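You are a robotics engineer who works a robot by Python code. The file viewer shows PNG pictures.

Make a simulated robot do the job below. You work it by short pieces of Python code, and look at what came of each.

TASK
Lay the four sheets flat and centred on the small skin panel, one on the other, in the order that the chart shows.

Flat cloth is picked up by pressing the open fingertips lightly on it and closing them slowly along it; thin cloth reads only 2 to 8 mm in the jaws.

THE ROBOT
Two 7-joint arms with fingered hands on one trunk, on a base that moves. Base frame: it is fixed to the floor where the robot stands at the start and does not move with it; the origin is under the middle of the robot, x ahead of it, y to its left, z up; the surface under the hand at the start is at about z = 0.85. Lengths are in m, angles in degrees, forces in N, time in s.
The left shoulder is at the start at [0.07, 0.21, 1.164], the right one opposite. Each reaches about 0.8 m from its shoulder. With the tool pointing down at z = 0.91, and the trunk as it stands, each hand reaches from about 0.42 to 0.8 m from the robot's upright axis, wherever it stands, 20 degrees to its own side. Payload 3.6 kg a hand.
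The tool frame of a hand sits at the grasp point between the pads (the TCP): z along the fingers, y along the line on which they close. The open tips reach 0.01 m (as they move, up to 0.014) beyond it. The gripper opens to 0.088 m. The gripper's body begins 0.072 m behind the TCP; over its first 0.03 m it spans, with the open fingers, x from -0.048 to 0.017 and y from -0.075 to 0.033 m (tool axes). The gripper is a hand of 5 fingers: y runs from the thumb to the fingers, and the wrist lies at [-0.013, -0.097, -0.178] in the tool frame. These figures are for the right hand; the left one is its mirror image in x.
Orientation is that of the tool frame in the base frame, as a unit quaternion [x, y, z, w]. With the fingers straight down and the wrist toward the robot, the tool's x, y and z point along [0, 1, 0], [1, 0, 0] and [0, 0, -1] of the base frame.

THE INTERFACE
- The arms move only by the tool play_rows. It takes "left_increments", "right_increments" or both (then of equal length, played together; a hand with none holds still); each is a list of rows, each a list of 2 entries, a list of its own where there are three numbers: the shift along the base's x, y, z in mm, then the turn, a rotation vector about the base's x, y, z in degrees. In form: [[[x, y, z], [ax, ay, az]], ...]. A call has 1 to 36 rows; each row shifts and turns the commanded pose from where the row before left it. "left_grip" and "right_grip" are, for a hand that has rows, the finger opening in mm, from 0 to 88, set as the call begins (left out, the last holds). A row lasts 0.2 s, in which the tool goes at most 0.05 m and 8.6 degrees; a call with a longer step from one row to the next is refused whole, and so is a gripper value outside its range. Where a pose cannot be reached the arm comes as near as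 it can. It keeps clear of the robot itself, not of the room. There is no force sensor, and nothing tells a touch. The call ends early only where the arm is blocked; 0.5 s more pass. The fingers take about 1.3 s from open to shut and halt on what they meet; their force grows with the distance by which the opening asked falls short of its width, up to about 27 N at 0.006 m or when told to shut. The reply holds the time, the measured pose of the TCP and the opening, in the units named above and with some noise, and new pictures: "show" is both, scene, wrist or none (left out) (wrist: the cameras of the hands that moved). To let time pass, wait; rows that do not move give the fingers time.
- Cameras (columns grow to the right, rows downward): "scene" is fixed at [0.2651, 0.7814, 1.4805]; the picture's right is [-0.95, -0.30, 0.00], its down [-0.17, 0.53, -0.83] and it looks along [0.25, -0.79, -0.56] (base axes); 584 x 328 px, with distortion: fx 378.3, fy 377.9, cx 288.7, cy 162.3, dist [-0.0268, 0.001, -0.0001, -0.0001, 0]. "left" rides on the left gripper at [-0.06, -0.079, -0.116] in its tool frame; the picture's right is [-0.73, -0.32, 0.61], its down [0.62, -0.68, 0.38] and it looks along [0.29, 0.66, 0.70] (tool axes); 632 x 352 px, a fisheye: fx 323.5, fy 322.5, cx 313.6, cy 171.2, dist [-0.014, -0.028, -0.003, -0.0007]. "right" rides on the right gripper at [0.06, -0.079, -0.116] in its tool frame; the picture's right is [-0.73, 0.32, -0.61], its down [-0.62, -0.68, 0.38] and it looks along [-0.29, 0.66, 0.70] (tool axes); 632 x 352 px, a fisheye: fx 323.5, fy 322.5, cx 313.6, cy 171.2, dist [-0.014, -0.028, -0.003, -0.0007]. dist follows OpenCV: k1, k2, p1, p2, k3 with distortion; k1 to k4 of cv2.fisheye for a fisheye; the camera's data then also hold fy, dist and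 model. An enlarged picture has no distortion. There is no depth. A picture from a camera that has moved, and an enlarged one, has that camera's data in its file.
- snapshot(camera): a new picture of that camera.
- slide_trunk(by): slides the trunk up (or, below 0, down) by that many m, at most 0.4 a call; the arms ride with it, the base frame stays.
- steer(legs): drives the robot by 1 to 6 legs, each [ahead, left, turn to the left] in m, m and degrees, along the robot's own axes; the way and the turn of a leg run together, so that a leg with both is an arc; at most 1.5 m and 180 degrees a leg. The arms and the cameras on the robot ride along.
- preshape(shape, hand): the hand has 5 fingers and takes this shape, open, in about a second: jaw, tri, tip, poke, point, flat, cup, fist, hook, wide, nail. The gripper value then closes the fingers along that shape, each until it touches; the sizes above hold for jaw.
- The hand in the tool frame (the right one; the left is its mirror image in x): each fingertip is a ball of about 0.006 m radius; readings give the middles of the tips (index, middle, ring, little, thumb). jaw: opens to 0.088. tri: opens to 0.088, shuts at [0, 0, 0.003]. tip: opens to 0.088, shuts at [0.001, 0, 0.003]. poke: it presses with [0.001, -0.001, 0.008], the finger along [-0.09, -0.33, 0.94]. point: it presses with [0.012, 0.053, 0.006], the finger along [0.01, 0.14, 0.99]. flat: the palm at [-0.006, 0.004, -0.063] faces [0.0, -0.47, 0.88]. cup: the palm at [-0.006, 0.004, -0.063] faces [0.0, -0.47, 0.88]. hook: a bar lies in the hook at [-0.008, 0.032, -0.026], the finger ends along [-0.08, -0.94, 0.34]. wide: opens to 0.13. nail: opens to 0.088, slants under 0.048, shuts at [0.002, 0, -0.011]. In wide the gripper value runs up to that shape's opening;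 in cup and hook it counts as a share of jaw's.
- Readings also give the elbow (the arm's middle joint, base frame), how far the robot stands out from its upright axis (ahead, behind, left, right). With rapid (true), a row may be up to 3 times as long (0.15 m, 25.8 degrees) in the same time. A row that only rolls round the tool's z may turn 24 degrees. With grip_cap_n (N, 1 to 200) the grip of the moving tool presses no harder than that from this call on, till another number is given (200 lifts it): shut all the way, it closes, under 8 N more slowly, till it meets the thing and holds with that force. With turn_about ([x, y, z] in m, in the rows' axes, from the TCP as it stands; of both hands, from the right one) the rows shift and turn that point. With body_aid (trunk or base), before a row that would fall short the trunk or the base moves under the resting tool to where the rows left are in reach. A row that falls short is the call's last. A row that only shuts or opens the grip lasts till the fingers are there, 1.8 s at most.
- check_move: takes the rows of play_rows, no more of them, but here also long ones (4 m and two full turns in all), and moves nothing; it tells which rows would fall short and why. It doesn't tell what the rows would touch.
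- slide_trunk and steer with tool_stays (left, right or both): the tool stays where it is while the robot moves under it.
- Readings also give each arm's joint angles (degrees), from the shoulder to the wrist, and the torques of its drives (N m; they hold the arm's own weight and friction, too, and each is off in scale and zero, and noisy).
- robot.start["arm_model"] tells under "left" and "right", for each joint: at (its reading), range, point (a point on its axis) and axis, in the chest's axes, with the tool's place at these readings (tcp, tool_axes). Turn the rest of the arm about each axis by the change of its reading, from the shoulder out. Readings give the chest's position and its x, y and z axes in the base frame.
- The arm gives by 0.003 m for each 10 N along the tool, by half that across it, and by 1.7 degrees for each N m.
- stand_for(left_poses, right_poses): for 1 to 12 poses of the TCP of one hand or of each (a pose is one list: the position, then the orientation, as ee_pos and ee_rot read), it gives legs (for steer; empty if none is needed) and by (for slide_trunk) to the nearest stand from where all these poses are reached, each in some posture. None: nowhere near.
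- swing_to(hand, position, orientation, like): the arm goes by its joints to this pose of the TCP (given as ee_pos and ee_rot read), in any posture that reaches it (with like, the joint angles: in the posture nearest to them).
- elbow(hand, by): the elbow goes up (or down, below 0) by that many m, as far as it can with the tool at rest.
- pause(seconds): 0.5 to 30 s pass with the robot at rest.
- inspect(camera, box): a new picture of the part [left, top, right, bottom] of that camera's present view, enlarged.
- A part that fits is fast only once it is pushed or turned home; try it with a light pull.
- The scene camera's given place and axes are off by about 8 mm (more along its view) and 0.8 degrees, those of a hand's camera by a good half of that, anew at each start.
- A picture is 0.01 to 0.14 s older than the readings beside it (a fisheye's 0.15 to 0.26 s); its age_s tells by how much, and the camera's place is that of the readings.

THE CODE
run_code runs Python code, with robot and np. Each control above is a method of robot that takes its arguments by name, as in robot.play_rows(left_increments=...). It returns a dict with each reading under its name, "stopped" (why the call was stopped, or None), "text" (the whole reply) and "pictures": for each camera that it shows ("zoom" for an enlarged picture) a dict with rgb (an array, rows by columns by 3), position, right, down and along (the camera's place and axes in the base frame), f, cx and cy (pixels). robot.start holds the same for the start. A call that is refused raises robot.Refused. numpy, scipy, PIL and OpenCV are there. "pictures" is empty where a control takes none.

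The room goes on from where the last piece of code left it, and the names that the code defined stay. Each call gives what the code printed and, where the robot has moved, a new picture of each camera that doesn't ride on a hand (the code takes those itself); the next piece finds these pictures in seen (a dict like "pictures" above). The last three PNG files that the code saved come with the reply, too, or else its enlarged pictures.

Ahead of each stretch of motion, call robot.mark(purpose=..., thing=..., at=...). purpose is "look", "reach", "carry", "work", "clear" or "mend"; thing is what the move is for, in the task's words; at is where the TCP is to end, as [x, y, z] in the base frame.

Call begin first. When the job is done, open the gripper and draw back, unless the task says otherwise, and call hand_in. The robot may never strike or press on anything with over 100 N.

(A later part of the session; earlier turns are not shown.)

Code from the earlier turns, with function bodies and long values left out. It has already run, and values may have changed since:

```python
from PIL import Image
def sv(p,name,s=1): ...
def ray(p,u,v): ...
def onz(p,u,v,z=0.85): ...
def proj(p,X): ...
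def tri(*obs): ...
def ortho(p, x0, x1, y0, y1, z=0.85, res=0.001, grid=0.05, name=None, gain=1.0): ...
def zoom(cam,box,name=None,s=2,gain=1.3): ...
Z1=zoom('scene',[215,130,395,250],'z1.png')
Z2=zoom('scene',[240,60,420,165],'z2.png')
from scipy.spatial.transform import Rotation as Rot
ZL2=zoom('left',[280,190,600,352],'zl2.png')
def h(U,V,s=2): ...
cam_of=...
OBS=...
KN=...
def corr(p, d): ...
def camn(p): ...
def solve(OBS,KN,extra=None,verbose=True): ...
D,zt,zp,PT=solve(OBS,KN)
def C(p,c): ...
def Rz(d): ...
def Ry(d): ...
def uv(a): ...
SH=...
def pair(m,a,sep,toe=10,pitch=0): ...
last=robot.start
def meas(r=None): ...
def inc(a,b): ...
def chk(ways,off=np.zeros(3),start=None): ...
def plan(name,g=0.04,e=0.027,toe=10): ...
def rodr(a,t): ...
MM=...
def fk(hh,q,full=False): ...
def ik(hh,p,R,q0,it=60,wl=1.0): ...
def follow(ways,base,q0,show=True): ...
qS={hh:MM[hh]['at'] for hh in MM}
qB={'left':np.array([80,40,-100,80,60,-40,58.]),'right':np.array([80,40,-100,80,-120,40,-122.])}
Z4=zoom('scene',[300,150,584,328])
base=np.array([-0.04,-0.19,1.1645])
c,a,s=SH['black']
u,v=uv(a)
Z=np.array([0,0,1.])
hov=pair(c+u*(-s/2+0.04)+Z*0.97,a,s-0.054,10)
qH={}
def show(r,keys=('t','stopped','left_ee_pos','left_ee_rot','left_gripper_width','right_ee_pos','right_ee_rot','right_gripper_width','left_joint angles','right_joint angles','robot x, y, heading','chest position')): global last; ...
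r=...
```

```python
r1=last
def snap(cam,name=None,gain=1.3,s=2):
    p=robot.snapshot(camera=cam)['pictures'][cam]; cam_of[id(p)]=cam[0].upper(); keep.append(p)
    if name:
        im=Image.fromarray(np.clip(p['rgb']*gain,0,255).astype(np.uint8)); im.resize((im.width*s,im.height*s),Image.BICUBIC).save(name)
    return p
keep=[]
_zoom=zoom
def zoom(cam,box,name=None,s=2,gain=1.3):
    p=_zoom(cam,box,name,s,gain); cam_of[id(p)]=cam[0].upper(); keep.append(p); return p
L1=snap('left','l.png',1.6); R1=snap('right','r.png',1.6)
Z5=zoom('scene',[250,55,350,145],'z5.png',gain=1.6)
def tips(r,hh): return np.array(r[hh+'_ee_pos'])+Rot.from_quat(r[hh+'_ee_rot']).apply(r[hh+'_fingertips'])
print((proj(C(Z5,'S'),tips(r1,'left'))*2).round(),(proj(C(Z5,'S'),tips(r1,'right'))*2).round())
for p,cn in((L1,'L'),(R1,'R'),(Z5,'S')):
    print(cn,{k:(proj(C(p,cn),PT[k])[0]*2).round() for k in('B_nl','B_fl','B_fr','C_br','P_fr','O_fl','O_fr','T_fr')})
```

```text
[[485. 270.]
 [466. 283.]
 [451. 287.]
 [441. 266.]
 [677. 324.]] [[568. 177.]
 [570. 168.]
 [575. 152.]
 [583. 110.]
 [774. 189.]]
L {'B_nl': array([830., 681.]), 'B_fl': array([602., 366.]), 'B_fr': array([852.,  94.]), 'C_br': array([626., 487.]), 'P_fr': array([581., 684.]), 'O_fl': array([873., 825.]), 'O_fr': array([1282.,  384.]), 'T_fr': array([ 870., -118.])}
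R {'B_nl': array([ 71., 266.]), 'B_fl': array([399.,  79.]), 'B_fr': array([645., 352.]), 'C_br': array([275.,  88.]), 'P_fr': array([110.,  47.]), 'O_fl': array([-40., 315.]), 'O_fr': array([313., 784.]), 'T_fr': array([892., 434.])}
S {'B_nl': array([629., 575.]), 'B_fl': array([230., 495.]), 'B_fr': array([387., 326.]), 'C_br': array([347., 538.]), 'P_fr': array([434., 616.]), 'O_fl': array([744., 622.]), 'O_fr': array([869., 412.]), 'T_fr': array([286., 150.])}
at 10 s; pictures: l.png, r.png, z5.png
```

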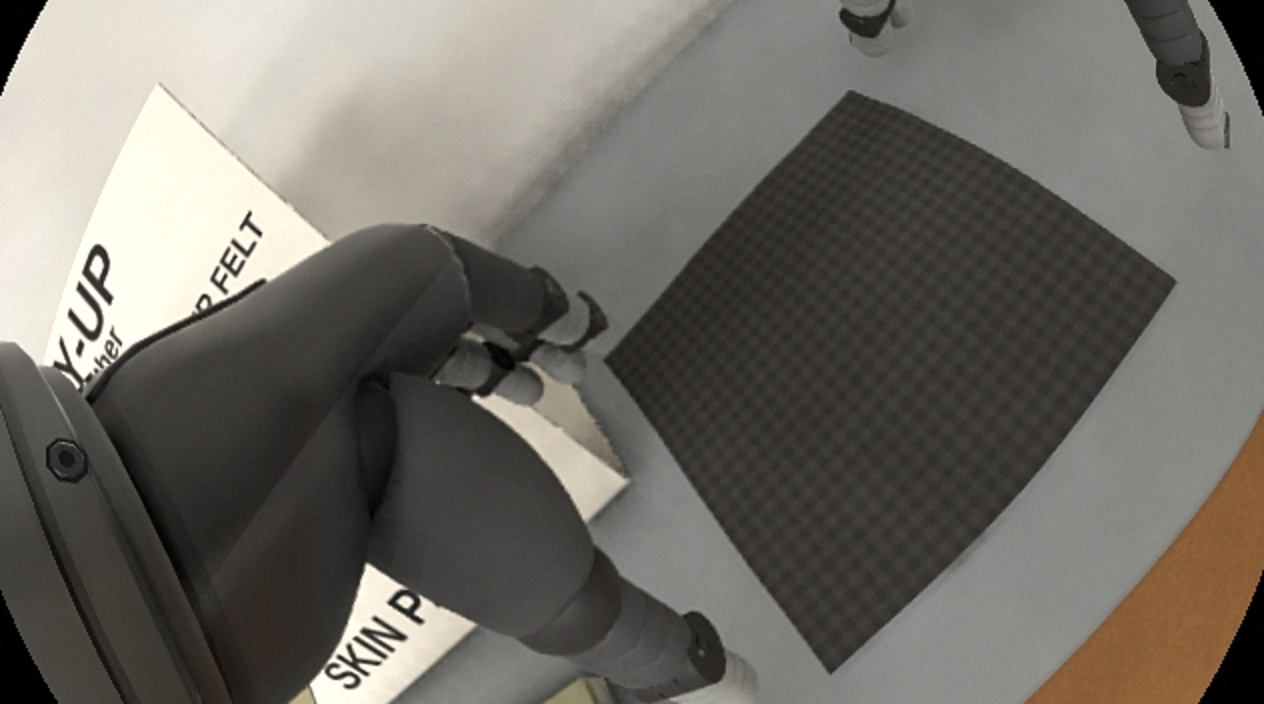

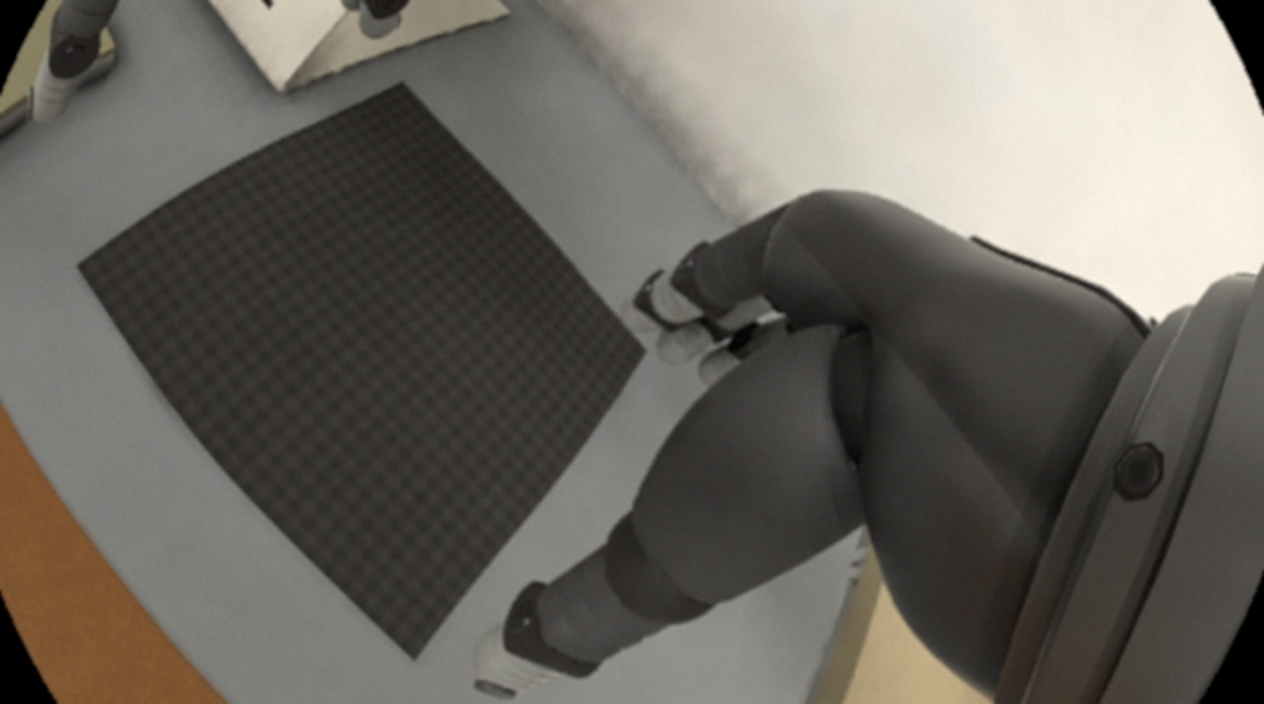

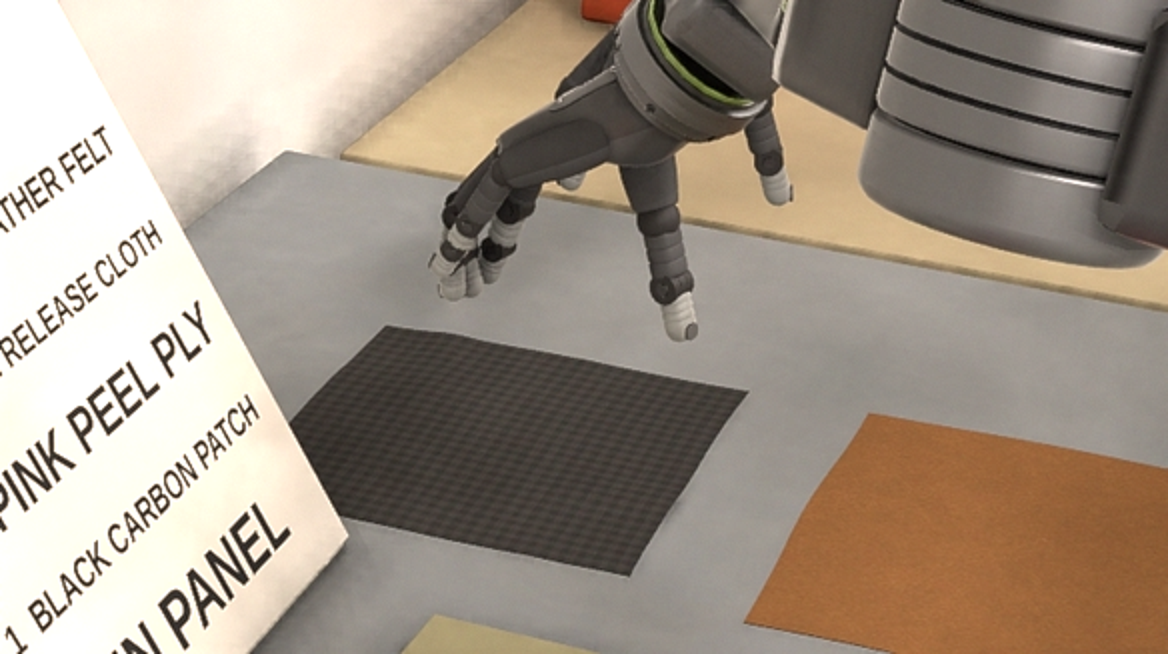

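```python
OBS['B_nl']+=[(L1,832,674),(R1,77,265),(Z5,630,576)]
OBS['B_fl']+=[(L1,605,360),(R1,403,82)]
OBS['B_fr']+=[(L1,851,90),(R1,646,351),(Z5,385,325)]
OBS['B_nr']=[(L1,1177,282),(R1,415,660),(Z5,749,392)]
OBS['C_br']+=[(L1,628,482),(R1,281,91)]
OBS['P_fr']+=[(L1,583,678)]
OBS['C_tr']+=[(L1,160,84)]
tL,tR=tips(r1,'left'),tips(r1,'right')
KN+=[(Z5,680,327,tL[4],0.0015),(Z5,779,193,tR[4],0.0015),(Z5,452,288,tL[2],0.0015),(L1,1209,132,tR[4],0.0015),(L1,873,40,tR[0],0.0015),(R1,45,106,tL[4],0.0015)]
D,zt,zp,PT=solve(OBS,KN)
```

```text
P_fl S [-0.3 -1.7]
tip S 0.0013
tip S 0.0006
tip L 0.0012
tip L 0.0008
tip L 0.0017
tip L 0.003
tip R 0.0044
tip R 0.0016
tip R 0.0011
tip S 0.0003
tip S 0.0008
tip S 0.0017
tip L 0.0018
tip L 0.0013
tip R 0.0019
cost 29.706896594792397 zt,zp [0.84934173 0.86520742] [0.00093229 0.0009138 ]
S [ 0.7  2.  -6.7] [-0.74  0.76 -1.08]
L [-3.5 -5.8  5.3] [ 0.08 -0.22 -0.61]
R [6.9 1.  3.1] [ 0.29  0.13 -0.11]
P_fl [0.6098 0.1481 0.8651] [0.0013 0.0011 0.0009]
P_fr [ 0.5845 -0.1697  0.8654] [0.0008 0.0008 0.0009]
P_nl [0.2916 0.1741 0.8651] [0.0011 0.001  0.0009]
P_nr [ 0.2666 -0.1441  0.8652] [0.0012 0.0024 0.001 ]
B_nl [ 0.5202 -0.2554  0.8512] [0.0007 0.0007 0.0008]
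B_fl [ 0.7189 -0.2637  0.8513] [0.0016 0.001  0.0013]
B_fr [ 0.7114 -0.4617  0.8512] [0.0011 0.0011 0.0011]
O_fl [ 0.4616 -0.2331  0.8513] [0.0008 0.0009 0.001 ]
O_fr [ 0.4495 -0.4516  0.8513] [0.0012 0.0033 0.0014]
O_nl [ 0.2428 -0.2213  0.8513] [0.0011 0.0027 0.0014]
O_nr [ 0.2312 -0.4378  0.8513] [0.0012 0.0038 0.0014]
K_fr [0.4939 0.1993 0.8518] [0.0013 0.0011 0.0012]
K_nr [0.2761 0.2268 0.8515] [0.0013 0.0011 0.0012]
K_fl [0.5202 0.415  0.8513] [0.0018 0.0017 0.0014]
K_nl [0.304  0.4445 0.8513] [0.0016 0.0019 0.0014]
W_nr [0.5438 0.2282 0.8535] [0.0014 0.0012 0.0015]
W_fr [0.7813 0.1938 0.8533] [0.0029 0.0028 0.0022]
W_fl [0.8155 0.4303 0.8533] [0.0033 0.0022 0.0022]
W_nl [0.5762 0.4643 0.8533] [0.0022 0.0019 0.0022]
C_bl [0.6733 0.1805 0.8545] [0.0017 0.0013 0.002 ]
C_br [ 0.6499 -0.2371  0.8549] [0.0009 0.0008 0.001 ]
C_tl [0.8206 0.1718 1.1168] [0.0021 0.0015 0.0016]
C_tr [ 0.7981 -0.2455  1.114 ] [0.0012 0.001  0.0011]
T_fr [ 0.8504 -0.6722  0.8491] [0.0019 0.0029 0.0013]
T_nr [ 0.176  -0.6152  0.8493] [0.0014 0.0049 0.0014]
B_nr [ 0.5126 -0.4537  0.8512] [0.0007 0.0009 0.0012]
at 10 s; pictures: none, as the robot has not moved
```

```python
from scipy.spatial.transform import Slerp
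def sq(pts):
    # corners nl,fl,fr,nr -> centre, yaw, size
    nl,fl,fr,nr=[np.array(p)[:2] for p in pts]
    uu=(fl-nl)+(fr-nr); vv=(nl-nr)+(fl-fr); w=uu+np.array([vv[1],-vv[0]])
    return np.append((nl+fl+fr+nr)/4,0),float(np.degrees(np.arctan2(w[1],w[0]))),float(np.linalg.norm(w)/4)
for n,k in(('black','B'),('brown','O'),('pink','K'),('white','W'),('panel','P')):
    SH[n]=sq([PT[k+'_'+j] for j in('nl','fl','fr','nr')]); print(n,SH[n])
PC,PA,_=SH['panel']
CMD=dict(hov)
def lerp(a,b,t):
    return {hh:(a[hh][0]*(1-t)+b[hh][0]*t, Rot.from_rotvec((b[hh][1]*a[hh][1].inv()).as_rotvec()*t)*a[hh][1]) for hh in a}
def seg(a,b,n,ease=True):
    ts=np.arange(1,n+1)/n
    if ease: ts=0.5*ts+0.5*(1-np.cos(np.pi*ts))/2
    return [lerp(a,b,t) for t in ts]
def rows_of(path):
    cur=CMD; rows={hh:[] for hh in path[0]}
    for w in path:
        for hh in rows: rows[hh].append(inc(cur[hh],w[hh]))
        cur=w
    return rows
def play(path,grip=None,cap=None,quiet=False,**kw):
    global CMD,last
    rows=rows_of(path); args={hh+'_increments':rows[hh] for hh in rows}
    if grip is not None:
        for hh in rows: args[hh+'_grip']=float(grip[hh] if isinstance(grip,dict) else grip)
    if cap is not None: args['grip_cap_n']=cap
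    r=robot.play_rows(**args,**kw); last=r; CMD={**CMD,**path[-1]}
    if not quiet: brief(r)
    return r
def brief(r):
    print('t',r['t'],'stopped',r['stopped'])
    for hh in('left','right'):
        print(' ',hh,r[hh+'_ee_pos'],'err',((np.array(r[hh+'_ee_pos'])-CMD[hh][0])*1000).round(1),(Rot.from_quat(r[hh+'_ee_rot'])*CMD[hh][1].inv()).as_rotvec(degrees=True).round(1),'w',r[hh+'_gripper_width'],'tipz',tips(r,hh)[:,2].round(4),'tq',r[hh+'_joint torques'])
def test(path):
    rows=rows_of(path); return robot.check_move(**{hh+'_increments':rows[hh] for hh in rows})['text'].split('left fingertips')[0]
def fl(p): return [round(float(x),4) for x in p]
print(test(plan('black',g=0.044)))
c,a,s=SH['black']; u,v=uv(a); SEP=s-0.06
m=c+u*(-s/2+0.044)
pre=pair(m+Z*0.872,a,SEP,8)
robot.mark(purpose='reach',thing='black carbon patch',at=fl(pre['right'][0]-Z*0.011))
r=play(seg(CMD,pre,5),grip=56)
print(r['left_fingertips'],r['right_fingertips'])
L2=snap('left','l.png',1.6); R2=snap('right','r.png',1.6)
```

```text
black (array([ 0.61575485, -0.35862749,  0.        ]), -2.265335071194899, 0.1985985475390775)
brown (array([ 0.34627807, -0.33594538,  0.        ]), -3.246871648730888, 0.218364649009826)
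pink (array([0.39853991, 0.3214014 , 0.        ]), -7.301293853246166, 0.21862626699391657)
white (array([0.67920442, 0.32916947, 0.        ]), -8.089925614446456, 0.23971695398790152)
panel (array([0.43811163, 0.00208173, 0.        ]), -4.586040214949318, 0.31904409568588726)
every row is in reach

t 12.3 stopped None
  left [0.5621, -0.2867, 0.8725] err [-1.1  0.5  0.5] [-0.2  0.  -0.2] w 0.0564 tipz [0.8684 0.8695 0.872  0.8826 0.8708] tq [20.43, 0.52, 7.08, -1.79, -0.42, 0.1, -0.05]
  right [0.5581, -0.426, 0.8714] err [ 0.3 -0.3 -0.6] [ 0.2 -0.1  0.3] w 0.0558 tipz [0.8668 0.8692 0.8713 0.8815 0.8694] tq [8.5, -0.29, 4.74, -0.62, -0.4, -0.37, 0.03]
[[-0.0051, 0.0342, 0.0041], [0.0086, 0.0345, 0.003], [0.023, 0.0344, 0.0004], [0.0358, 0.0362, -0.0102], [-0.0002, -0.0348, 0.0017]] [[0.0052, 0.0327, 0.0047], [-0.0092, 0.0344, 0.0022], [-0.0225, 0.0341, 0.0001], [-0.0361, 0.0363, -0.0102], [-0.0003, -0.0345, 0.0019]]
at 12 s; pictures: scene, l.png, r.png
```

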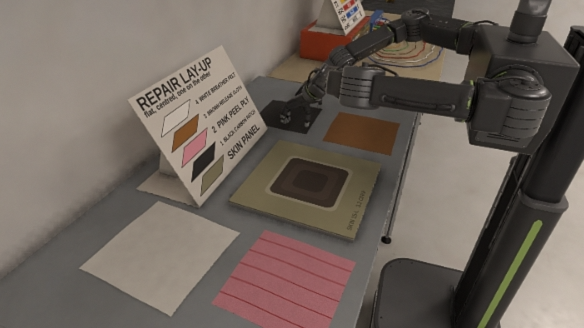

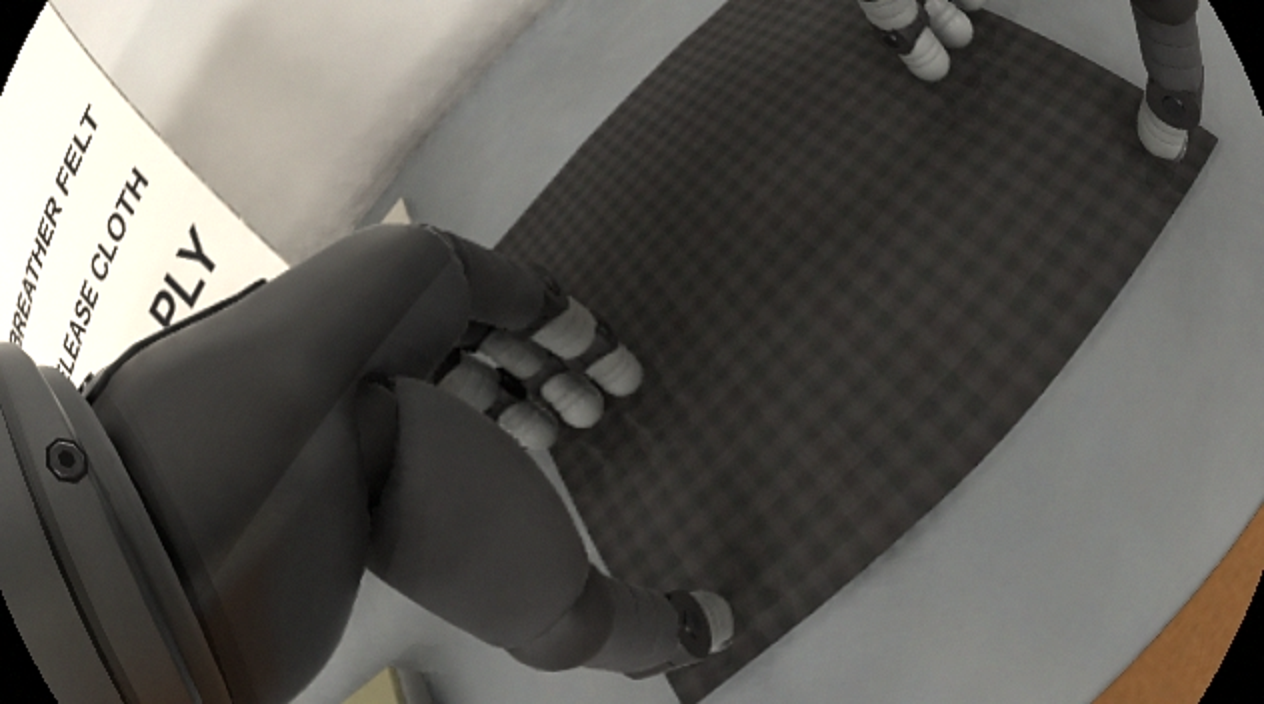

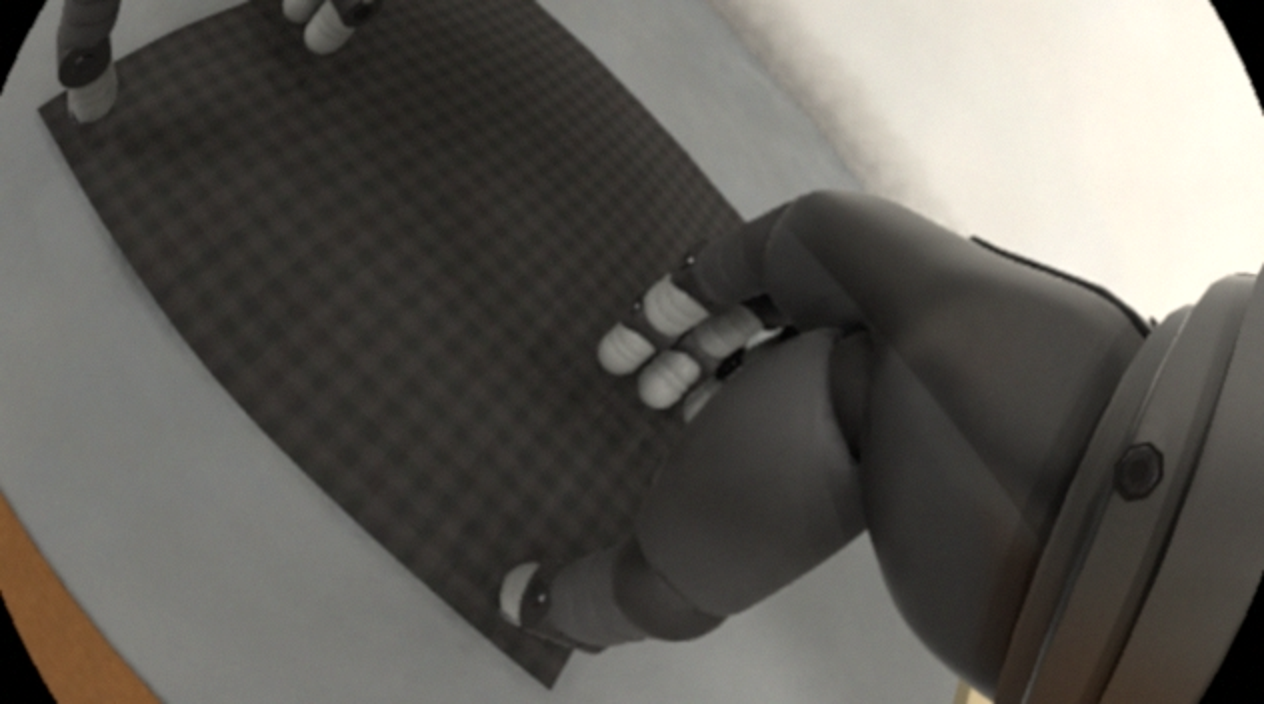

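```python
def force(r0,r,hh):
    # force on the tool from the change of joint torques
    q=np.array(r[hh+'_joint angles']); p,R,P,A=fk(hh,q,True)
    J=np.cross(A,p-P)
    dt=np.array(r[hh+'_joint torques'])-np.array(r0[hh+'_joint torques'])
    return (-np.linalg.lstsq(J,dt,rcond=None)[0]).round(1)
r2=last
g0=pair(m+Z*0.8585,a,SEP,8)
r=play(seg(CMD,g0,3))
print([force(r2,r,hh) for hh in('left','right')]); print(r['left_fingertips'],r['right_fingertips'])
L3=snap('left','l.png',1.6); R3=snap('right','r.png',1.6)
```

```text
t 13.2 stopped None
  left [0.5617, -0.2877, 0.8605] err [-1.5 -0.5  2. ] [-0.2 -0.1 -0.3] w 0.0565 tipz [0.8565 0.8575 0.8601 0.8706 0.8587] tq [17.48, -1.2, 5.45, -0.77, -0.04, 0.07, 0.01]
  right [0.5586, -0.4266, 0.8602] err [ 0.8 -0.9  1.7] [ 0.3 -0.2  0.3] w 0.0558 tipz [0.8557 0.8581 0.8602 0.8704 0.8581] tq [7.64, -0.17, 3.86, -0.29, -0.07, -0.24, 0.02]
[array([0.7, 2.3, 5.6]), array([1.8, 0.2, 0.8])]
[[-0.0051, 0.0342, 0.0041], [0.0086, 0.0345, 0.003], [0.023, 0.0344, 0.0004], [0.0358, 0.0362, -0.0102], [-0.0002, -0.0348, 0.0017]] [[0.0052, 0.0327, 0.0047], [-0.0092, 0.0344, 0.0022], [-0.0225, 0.0341, 0.0001], [-0.0361, 0.0363, -0.0102], [-0.0003, -0.0345, 0.0019]]
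at 13 s; pictures: scene, l.png, r.png
```

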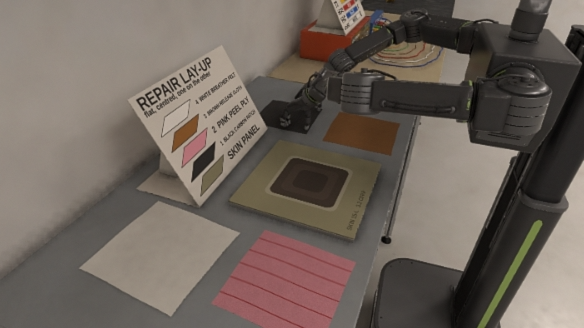

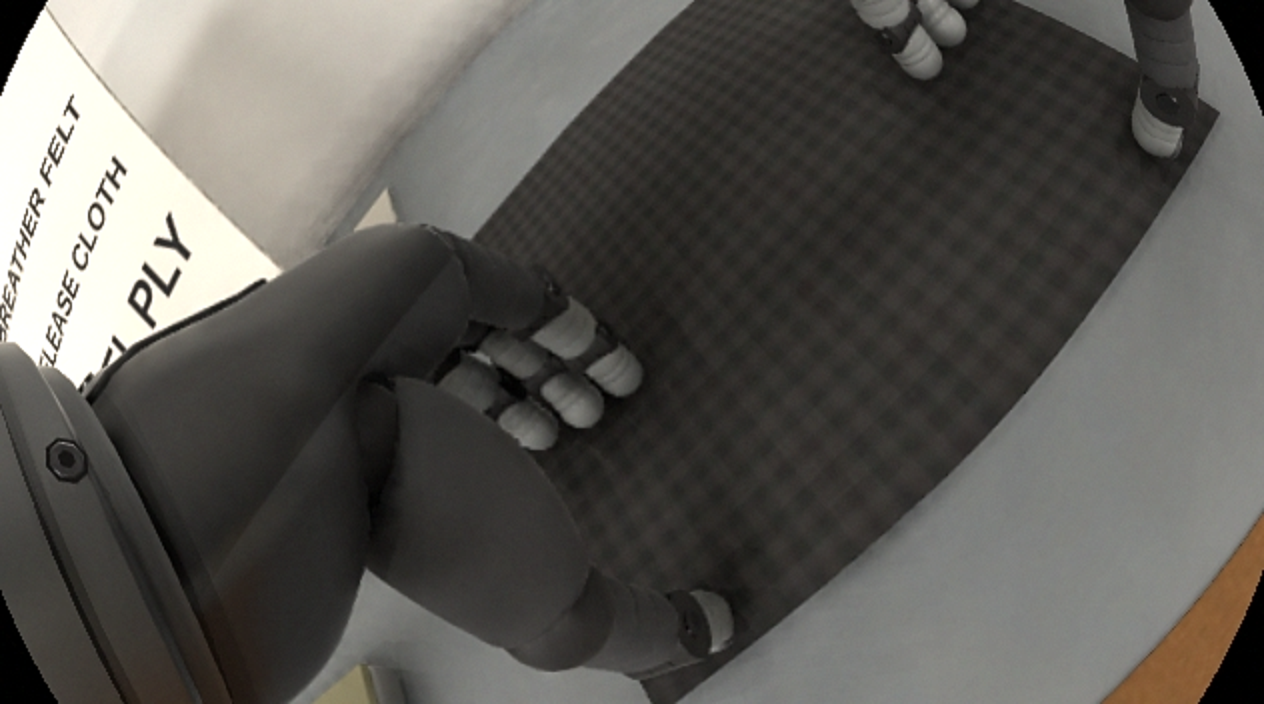

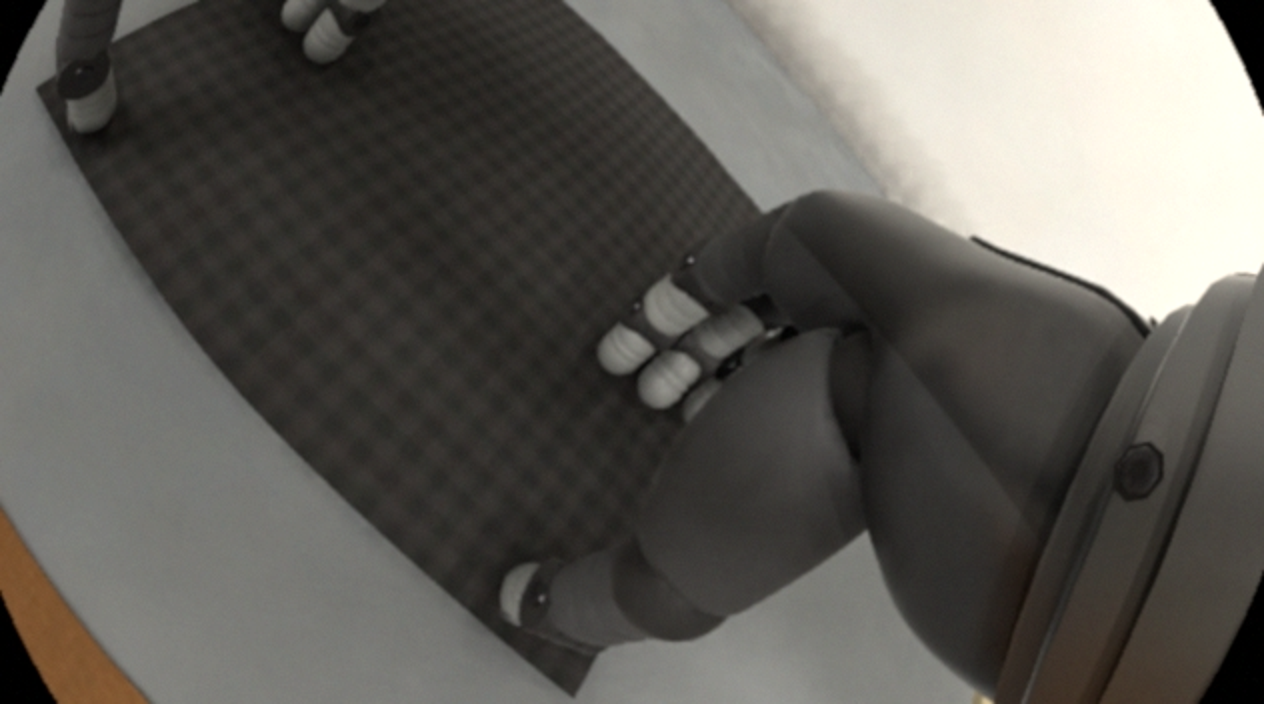

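```python
g1=pair(m+Z*0.8575,a,SEP,8,pitch=-2)
r=play(seg(CMD,g1,1))
print([force(r2,r,hh) for hh in('left','right')])
r=play([g1]*8,grip=0,cap=7)
print([force(r2,r,hh) for hh in('left','right')]); print(r['left_fingertips'],r['right_fingertips'])
L3=snap('left','l.png',1.6); R3=snap('right','r.png',1.6); z_=zoom('scene',[250,75,350,145],'z5.png',gain=1.8)
```

```text
t 13.9 stopped None
  left [0.5618, -0.287, 0.8609] err [-1.4  0.2  3.4] [-0.   0.1 -0. ] w 0.0543 tipz [0.8586 0.8593 0.8617 0.8724 0.8579] tq [14.78, -0.32, 3.94, -0.71, 0.21, -0.19, -0.12]
  right [0.5583, -0.4264, 0.8606] err [ 0.5 -0.7  3.1] [0.2 0.3 0.3] w 0.0537 tipz [0.859  0.8594 0.8615 0.8719 0.8577] tq [7.1, -0.14, 2.74, -0.28, 0.02, -0.03, -0.04]
[array([ 0.6,  1.3, 10.5]), array([2.4, 0.4, 2.1])]
t 16.9 stopped None
  left [0.5609, -0.2875, 0.8616] err [-2.3 -0.3  4.1] [-0.1  0.1 -0. ] w 0.0 tipz [0.8586 0.8568 0.8603 0.8719 0.8574] tq [15.23, 0.33, 3.47, -1.4, 0.06, -0.19, -0.14]
  right [0.5569, -0.4246, 0.8602] err [-0.9  1.1  2.7] [0.4 0.1 0.3] w 0.0 tipz [0.8566 0.856  0.8596 0.8702 0.8555] tq [6.33, 0.44, 2.67, -0.95, -0.27, -0.05, 0.01]
[array([-1.3,  1. , 11.1]), array([0.6, 1.3, 4. ])]
[[-0.0046, 0.0011, 0.003], [0.0086, -0.001, 0.0048], [0.0235, -0.0024, 0.0013], [0.0354, 0.0007, -0.0102], [0.0007, -0.0075, 0.004]] [[0.006, 0.0015, 0.0037], [-0.009, -0.0016, 0.0041], [-0.0226, -0.0017, 0.0005], [-0.0362, 0.0002, -0.0101], [-0.0014, -0.0064, 0.0045]]
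at 17 s; pictures: scene, l.png, r.png, z5.png
```

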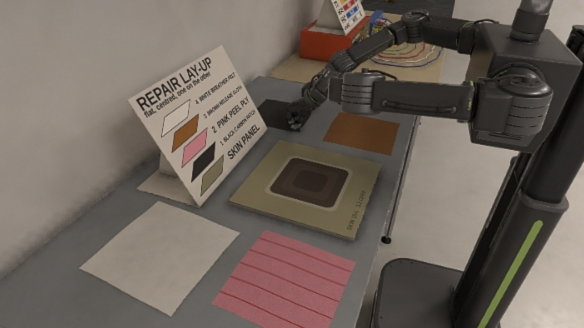

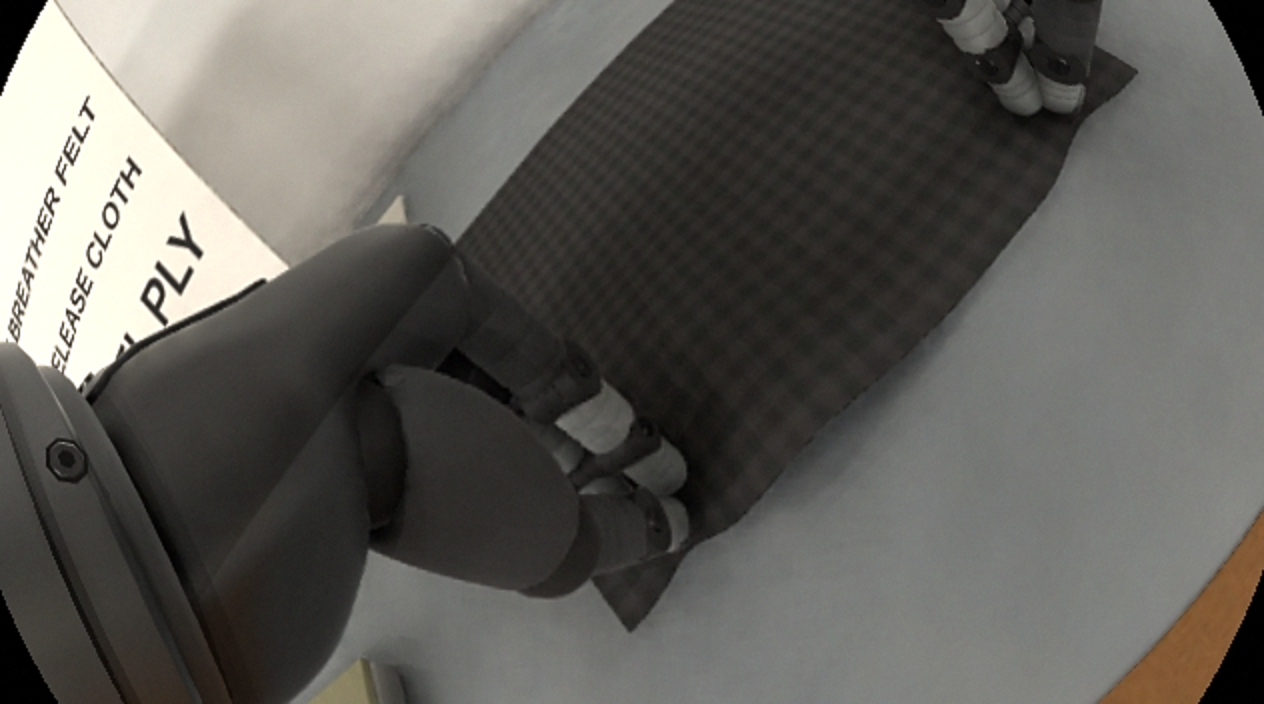

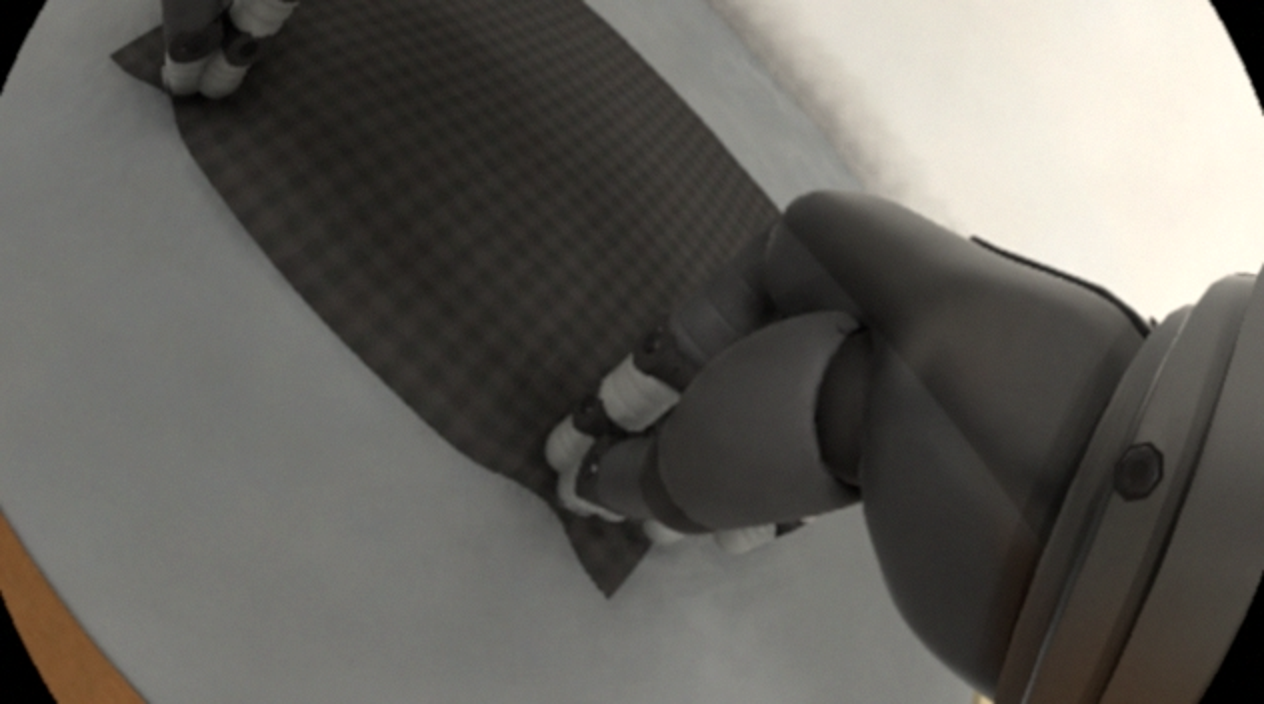

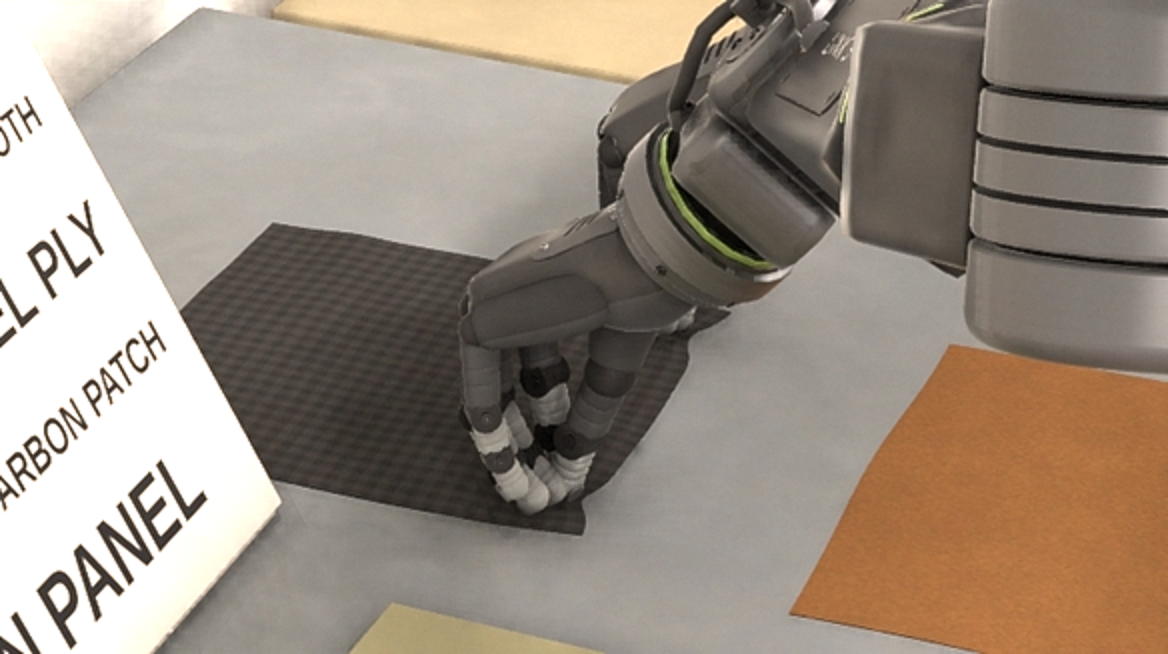

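```python
print(onz(C(z_,'S'),*h(273,223),z=0.851).round(4),PT['B_fr'].round(4))
print(onz(C(L3,'L'),*h(632,632),z=0.851).round(4),PT['B_nl'].round(4))
print(onz(C(R3,'R'),*h(609,598),z=0.851).round(4),PT['B_nr'].round(4))
o1=ortho(C(L2,'L'),0.48,0.76,-0.5,-0.22,z=0.851,res=0.0005,gain=2.2)
o2=ortho(C(L3,'L'),0.48,0.76,-0.5,-0.22,z=0.851,res=0.0005,gain=2.2)
Image.fromarray(np.hstack([o1,o2])).save('o.png')
_=zoom('left',[480,10,590,100],'a1.png',gain=2.2)
_=zoom('scene',[282,112,318,138],'a2.png',gain=2.2)
```

```text
[ 0.7361 -0.4615  0.851 ] [ 0.7114 -0.4617  0.8512]
[ 0.5414 -0.2592  0.851 ] [ 0.5202 -0.2554  0.8512]
[ 0.5393 -0.4496  0.851 ] [ 0.5126 -0.4537  0.8512]
at 17 s; pictures: o.png, a1.png, a2.png
```

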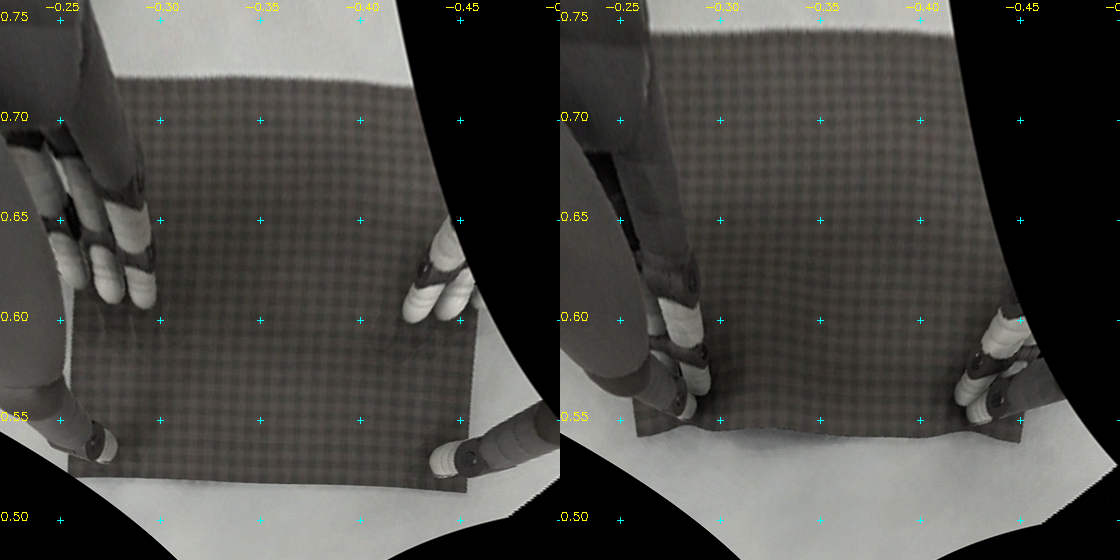

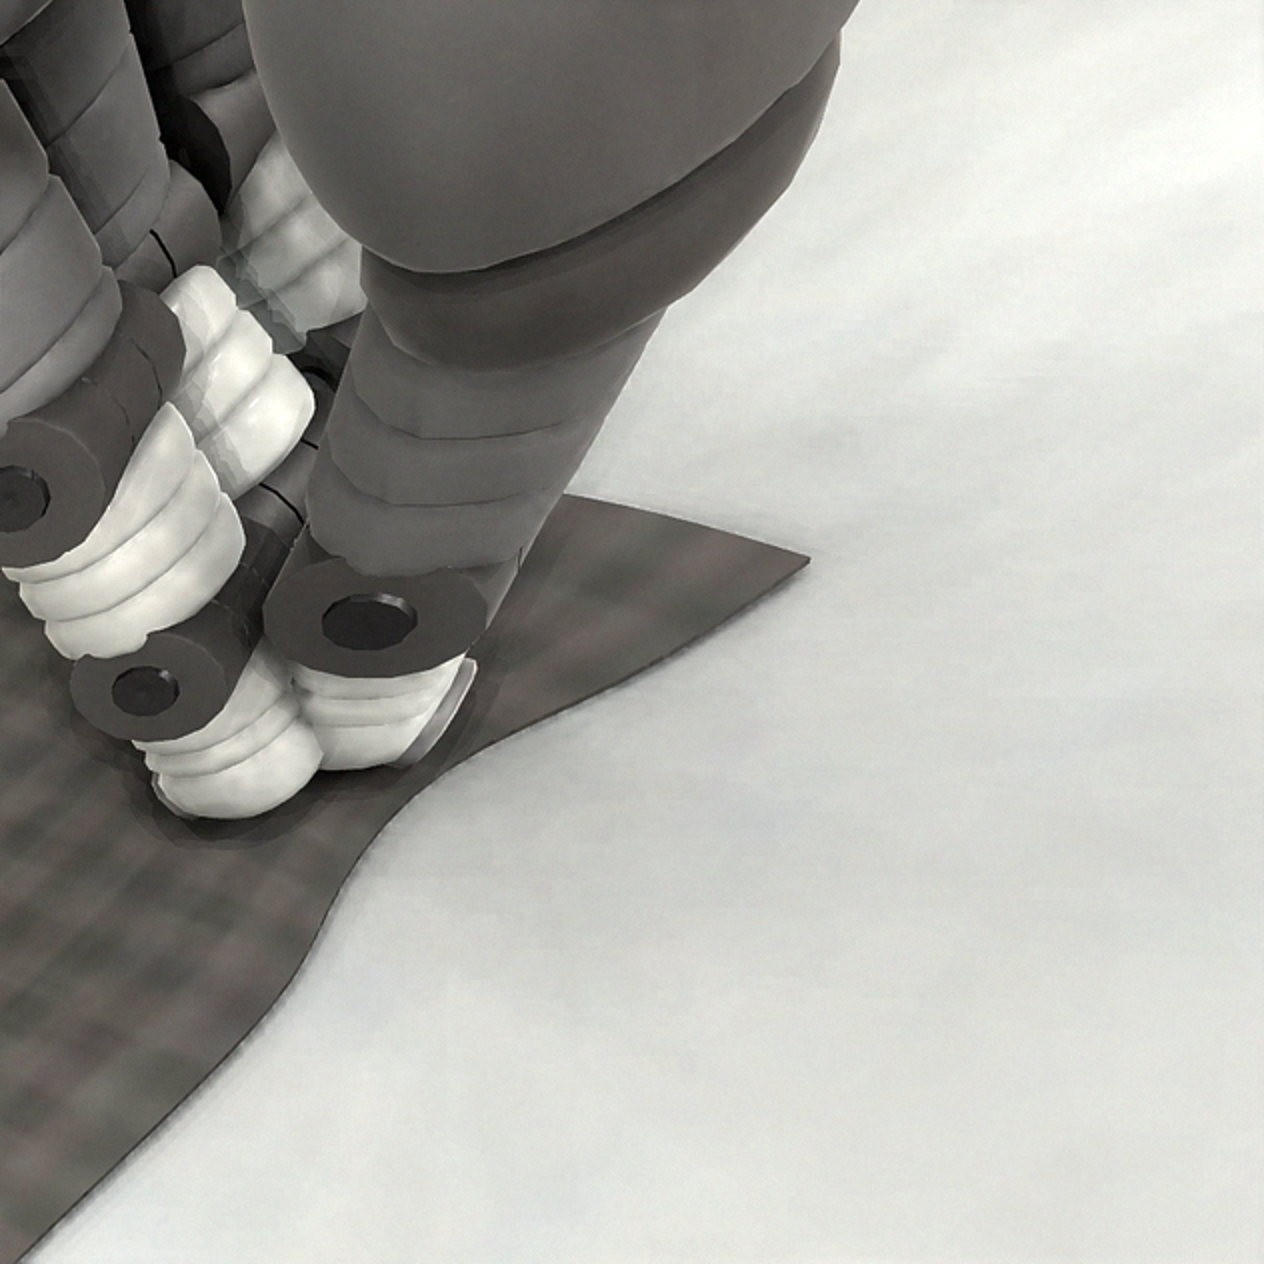

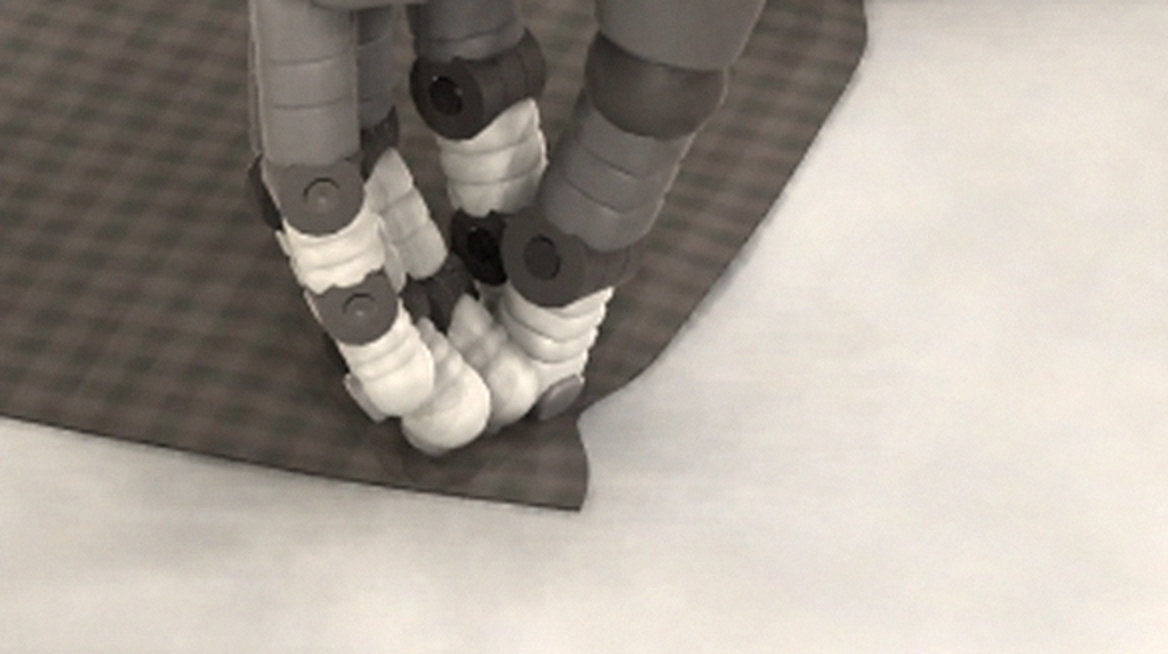

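```python
robot.mark(purpose='mend',thing='black carbon patch',at=fl(g1['right'][0]))
r=play([g1]*4,grip=64,cap=200)
g2=pair(m+Z*0.8575,a,SEP,8,pitch=0.7)
r=play(seg(CMD,g2,2))
print([force(r2,r,hh) for hh in('left','right')]); print(r['left_fingertips'],r['right_fingertips'])
L3=snap('left','l.png',1.6)
_=zoom('left',[420,0,620,110],'a1.png',gain=2.2)
_=zoom('scene',[272,108,325,140],'a2.png',gain=2.2)
```

```text
t 19.4 stopped None
  left [0.5606, -0.2875, 0.8602] err [-2.6 -0.3  2.7] [-0.1  0.4 -0.1] w 0.045 tipz [0.8577 0.8584 0.8612 0.8728 0.8566] tq [15.97, -0.2, 3.64, -1.58, -0.57, -0.01, -0.04]
  right [0.5567, -0.424, 0.8605] err [-1.1  1.7  3. ] [0.3 0.4 0.3] w 0.0649 tipz [0.859  0.8591 0.8615 0.8722 0.8565] tq [7.9, -0.22, 3.45, -0.88, -0.47, -0.25, -0.03]
t 20.4 stopped None
  left [0.5626, -0.2879, 0.8598] err [-0.6 -0.7  2.3] [-0.  -0.5 -0.1] w 0.0392 tipz [0.8571 0.8562 0.8598 0.8712 0.8565] tq [15.97, -0.44, 3.53, -0.34, 0.24, -0.3, 0.01]
  right [0.5588, -0.4268, 0.86] err [ 1.  -1.1  2.5] [ 0.3 -0.4  0.2] w 0.0636 tipz [0.8572 0.8572 0.8597 0.8705 0.8574] tq [6.8, 1.07, 2.59, -0.21, 0.1, 0.28, 0.03]
[array([ 3. , -0.4,  7.7]), array([5.5, 2.2, 0.5])]
[[-0.005, 0.0229, 0.0026], [0.0091, 0.0246, 0.0035], [0.0231, 0.0189, -0.0001], [0.0364, 0.0212, -0.0115], [-0.0001, -0.029, 0.0034]] [[0.005, 0.0381, 0.0026], [-0.009, 0.0363, 0.0026], [-0.023, 0.038, 0.0], [-0.0357, 0.0387, -0.0109], [-0.0011, -0.0367, 0.0028]]
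at 20 s; pictures: scene, l.png, a1.png, a2.png
```

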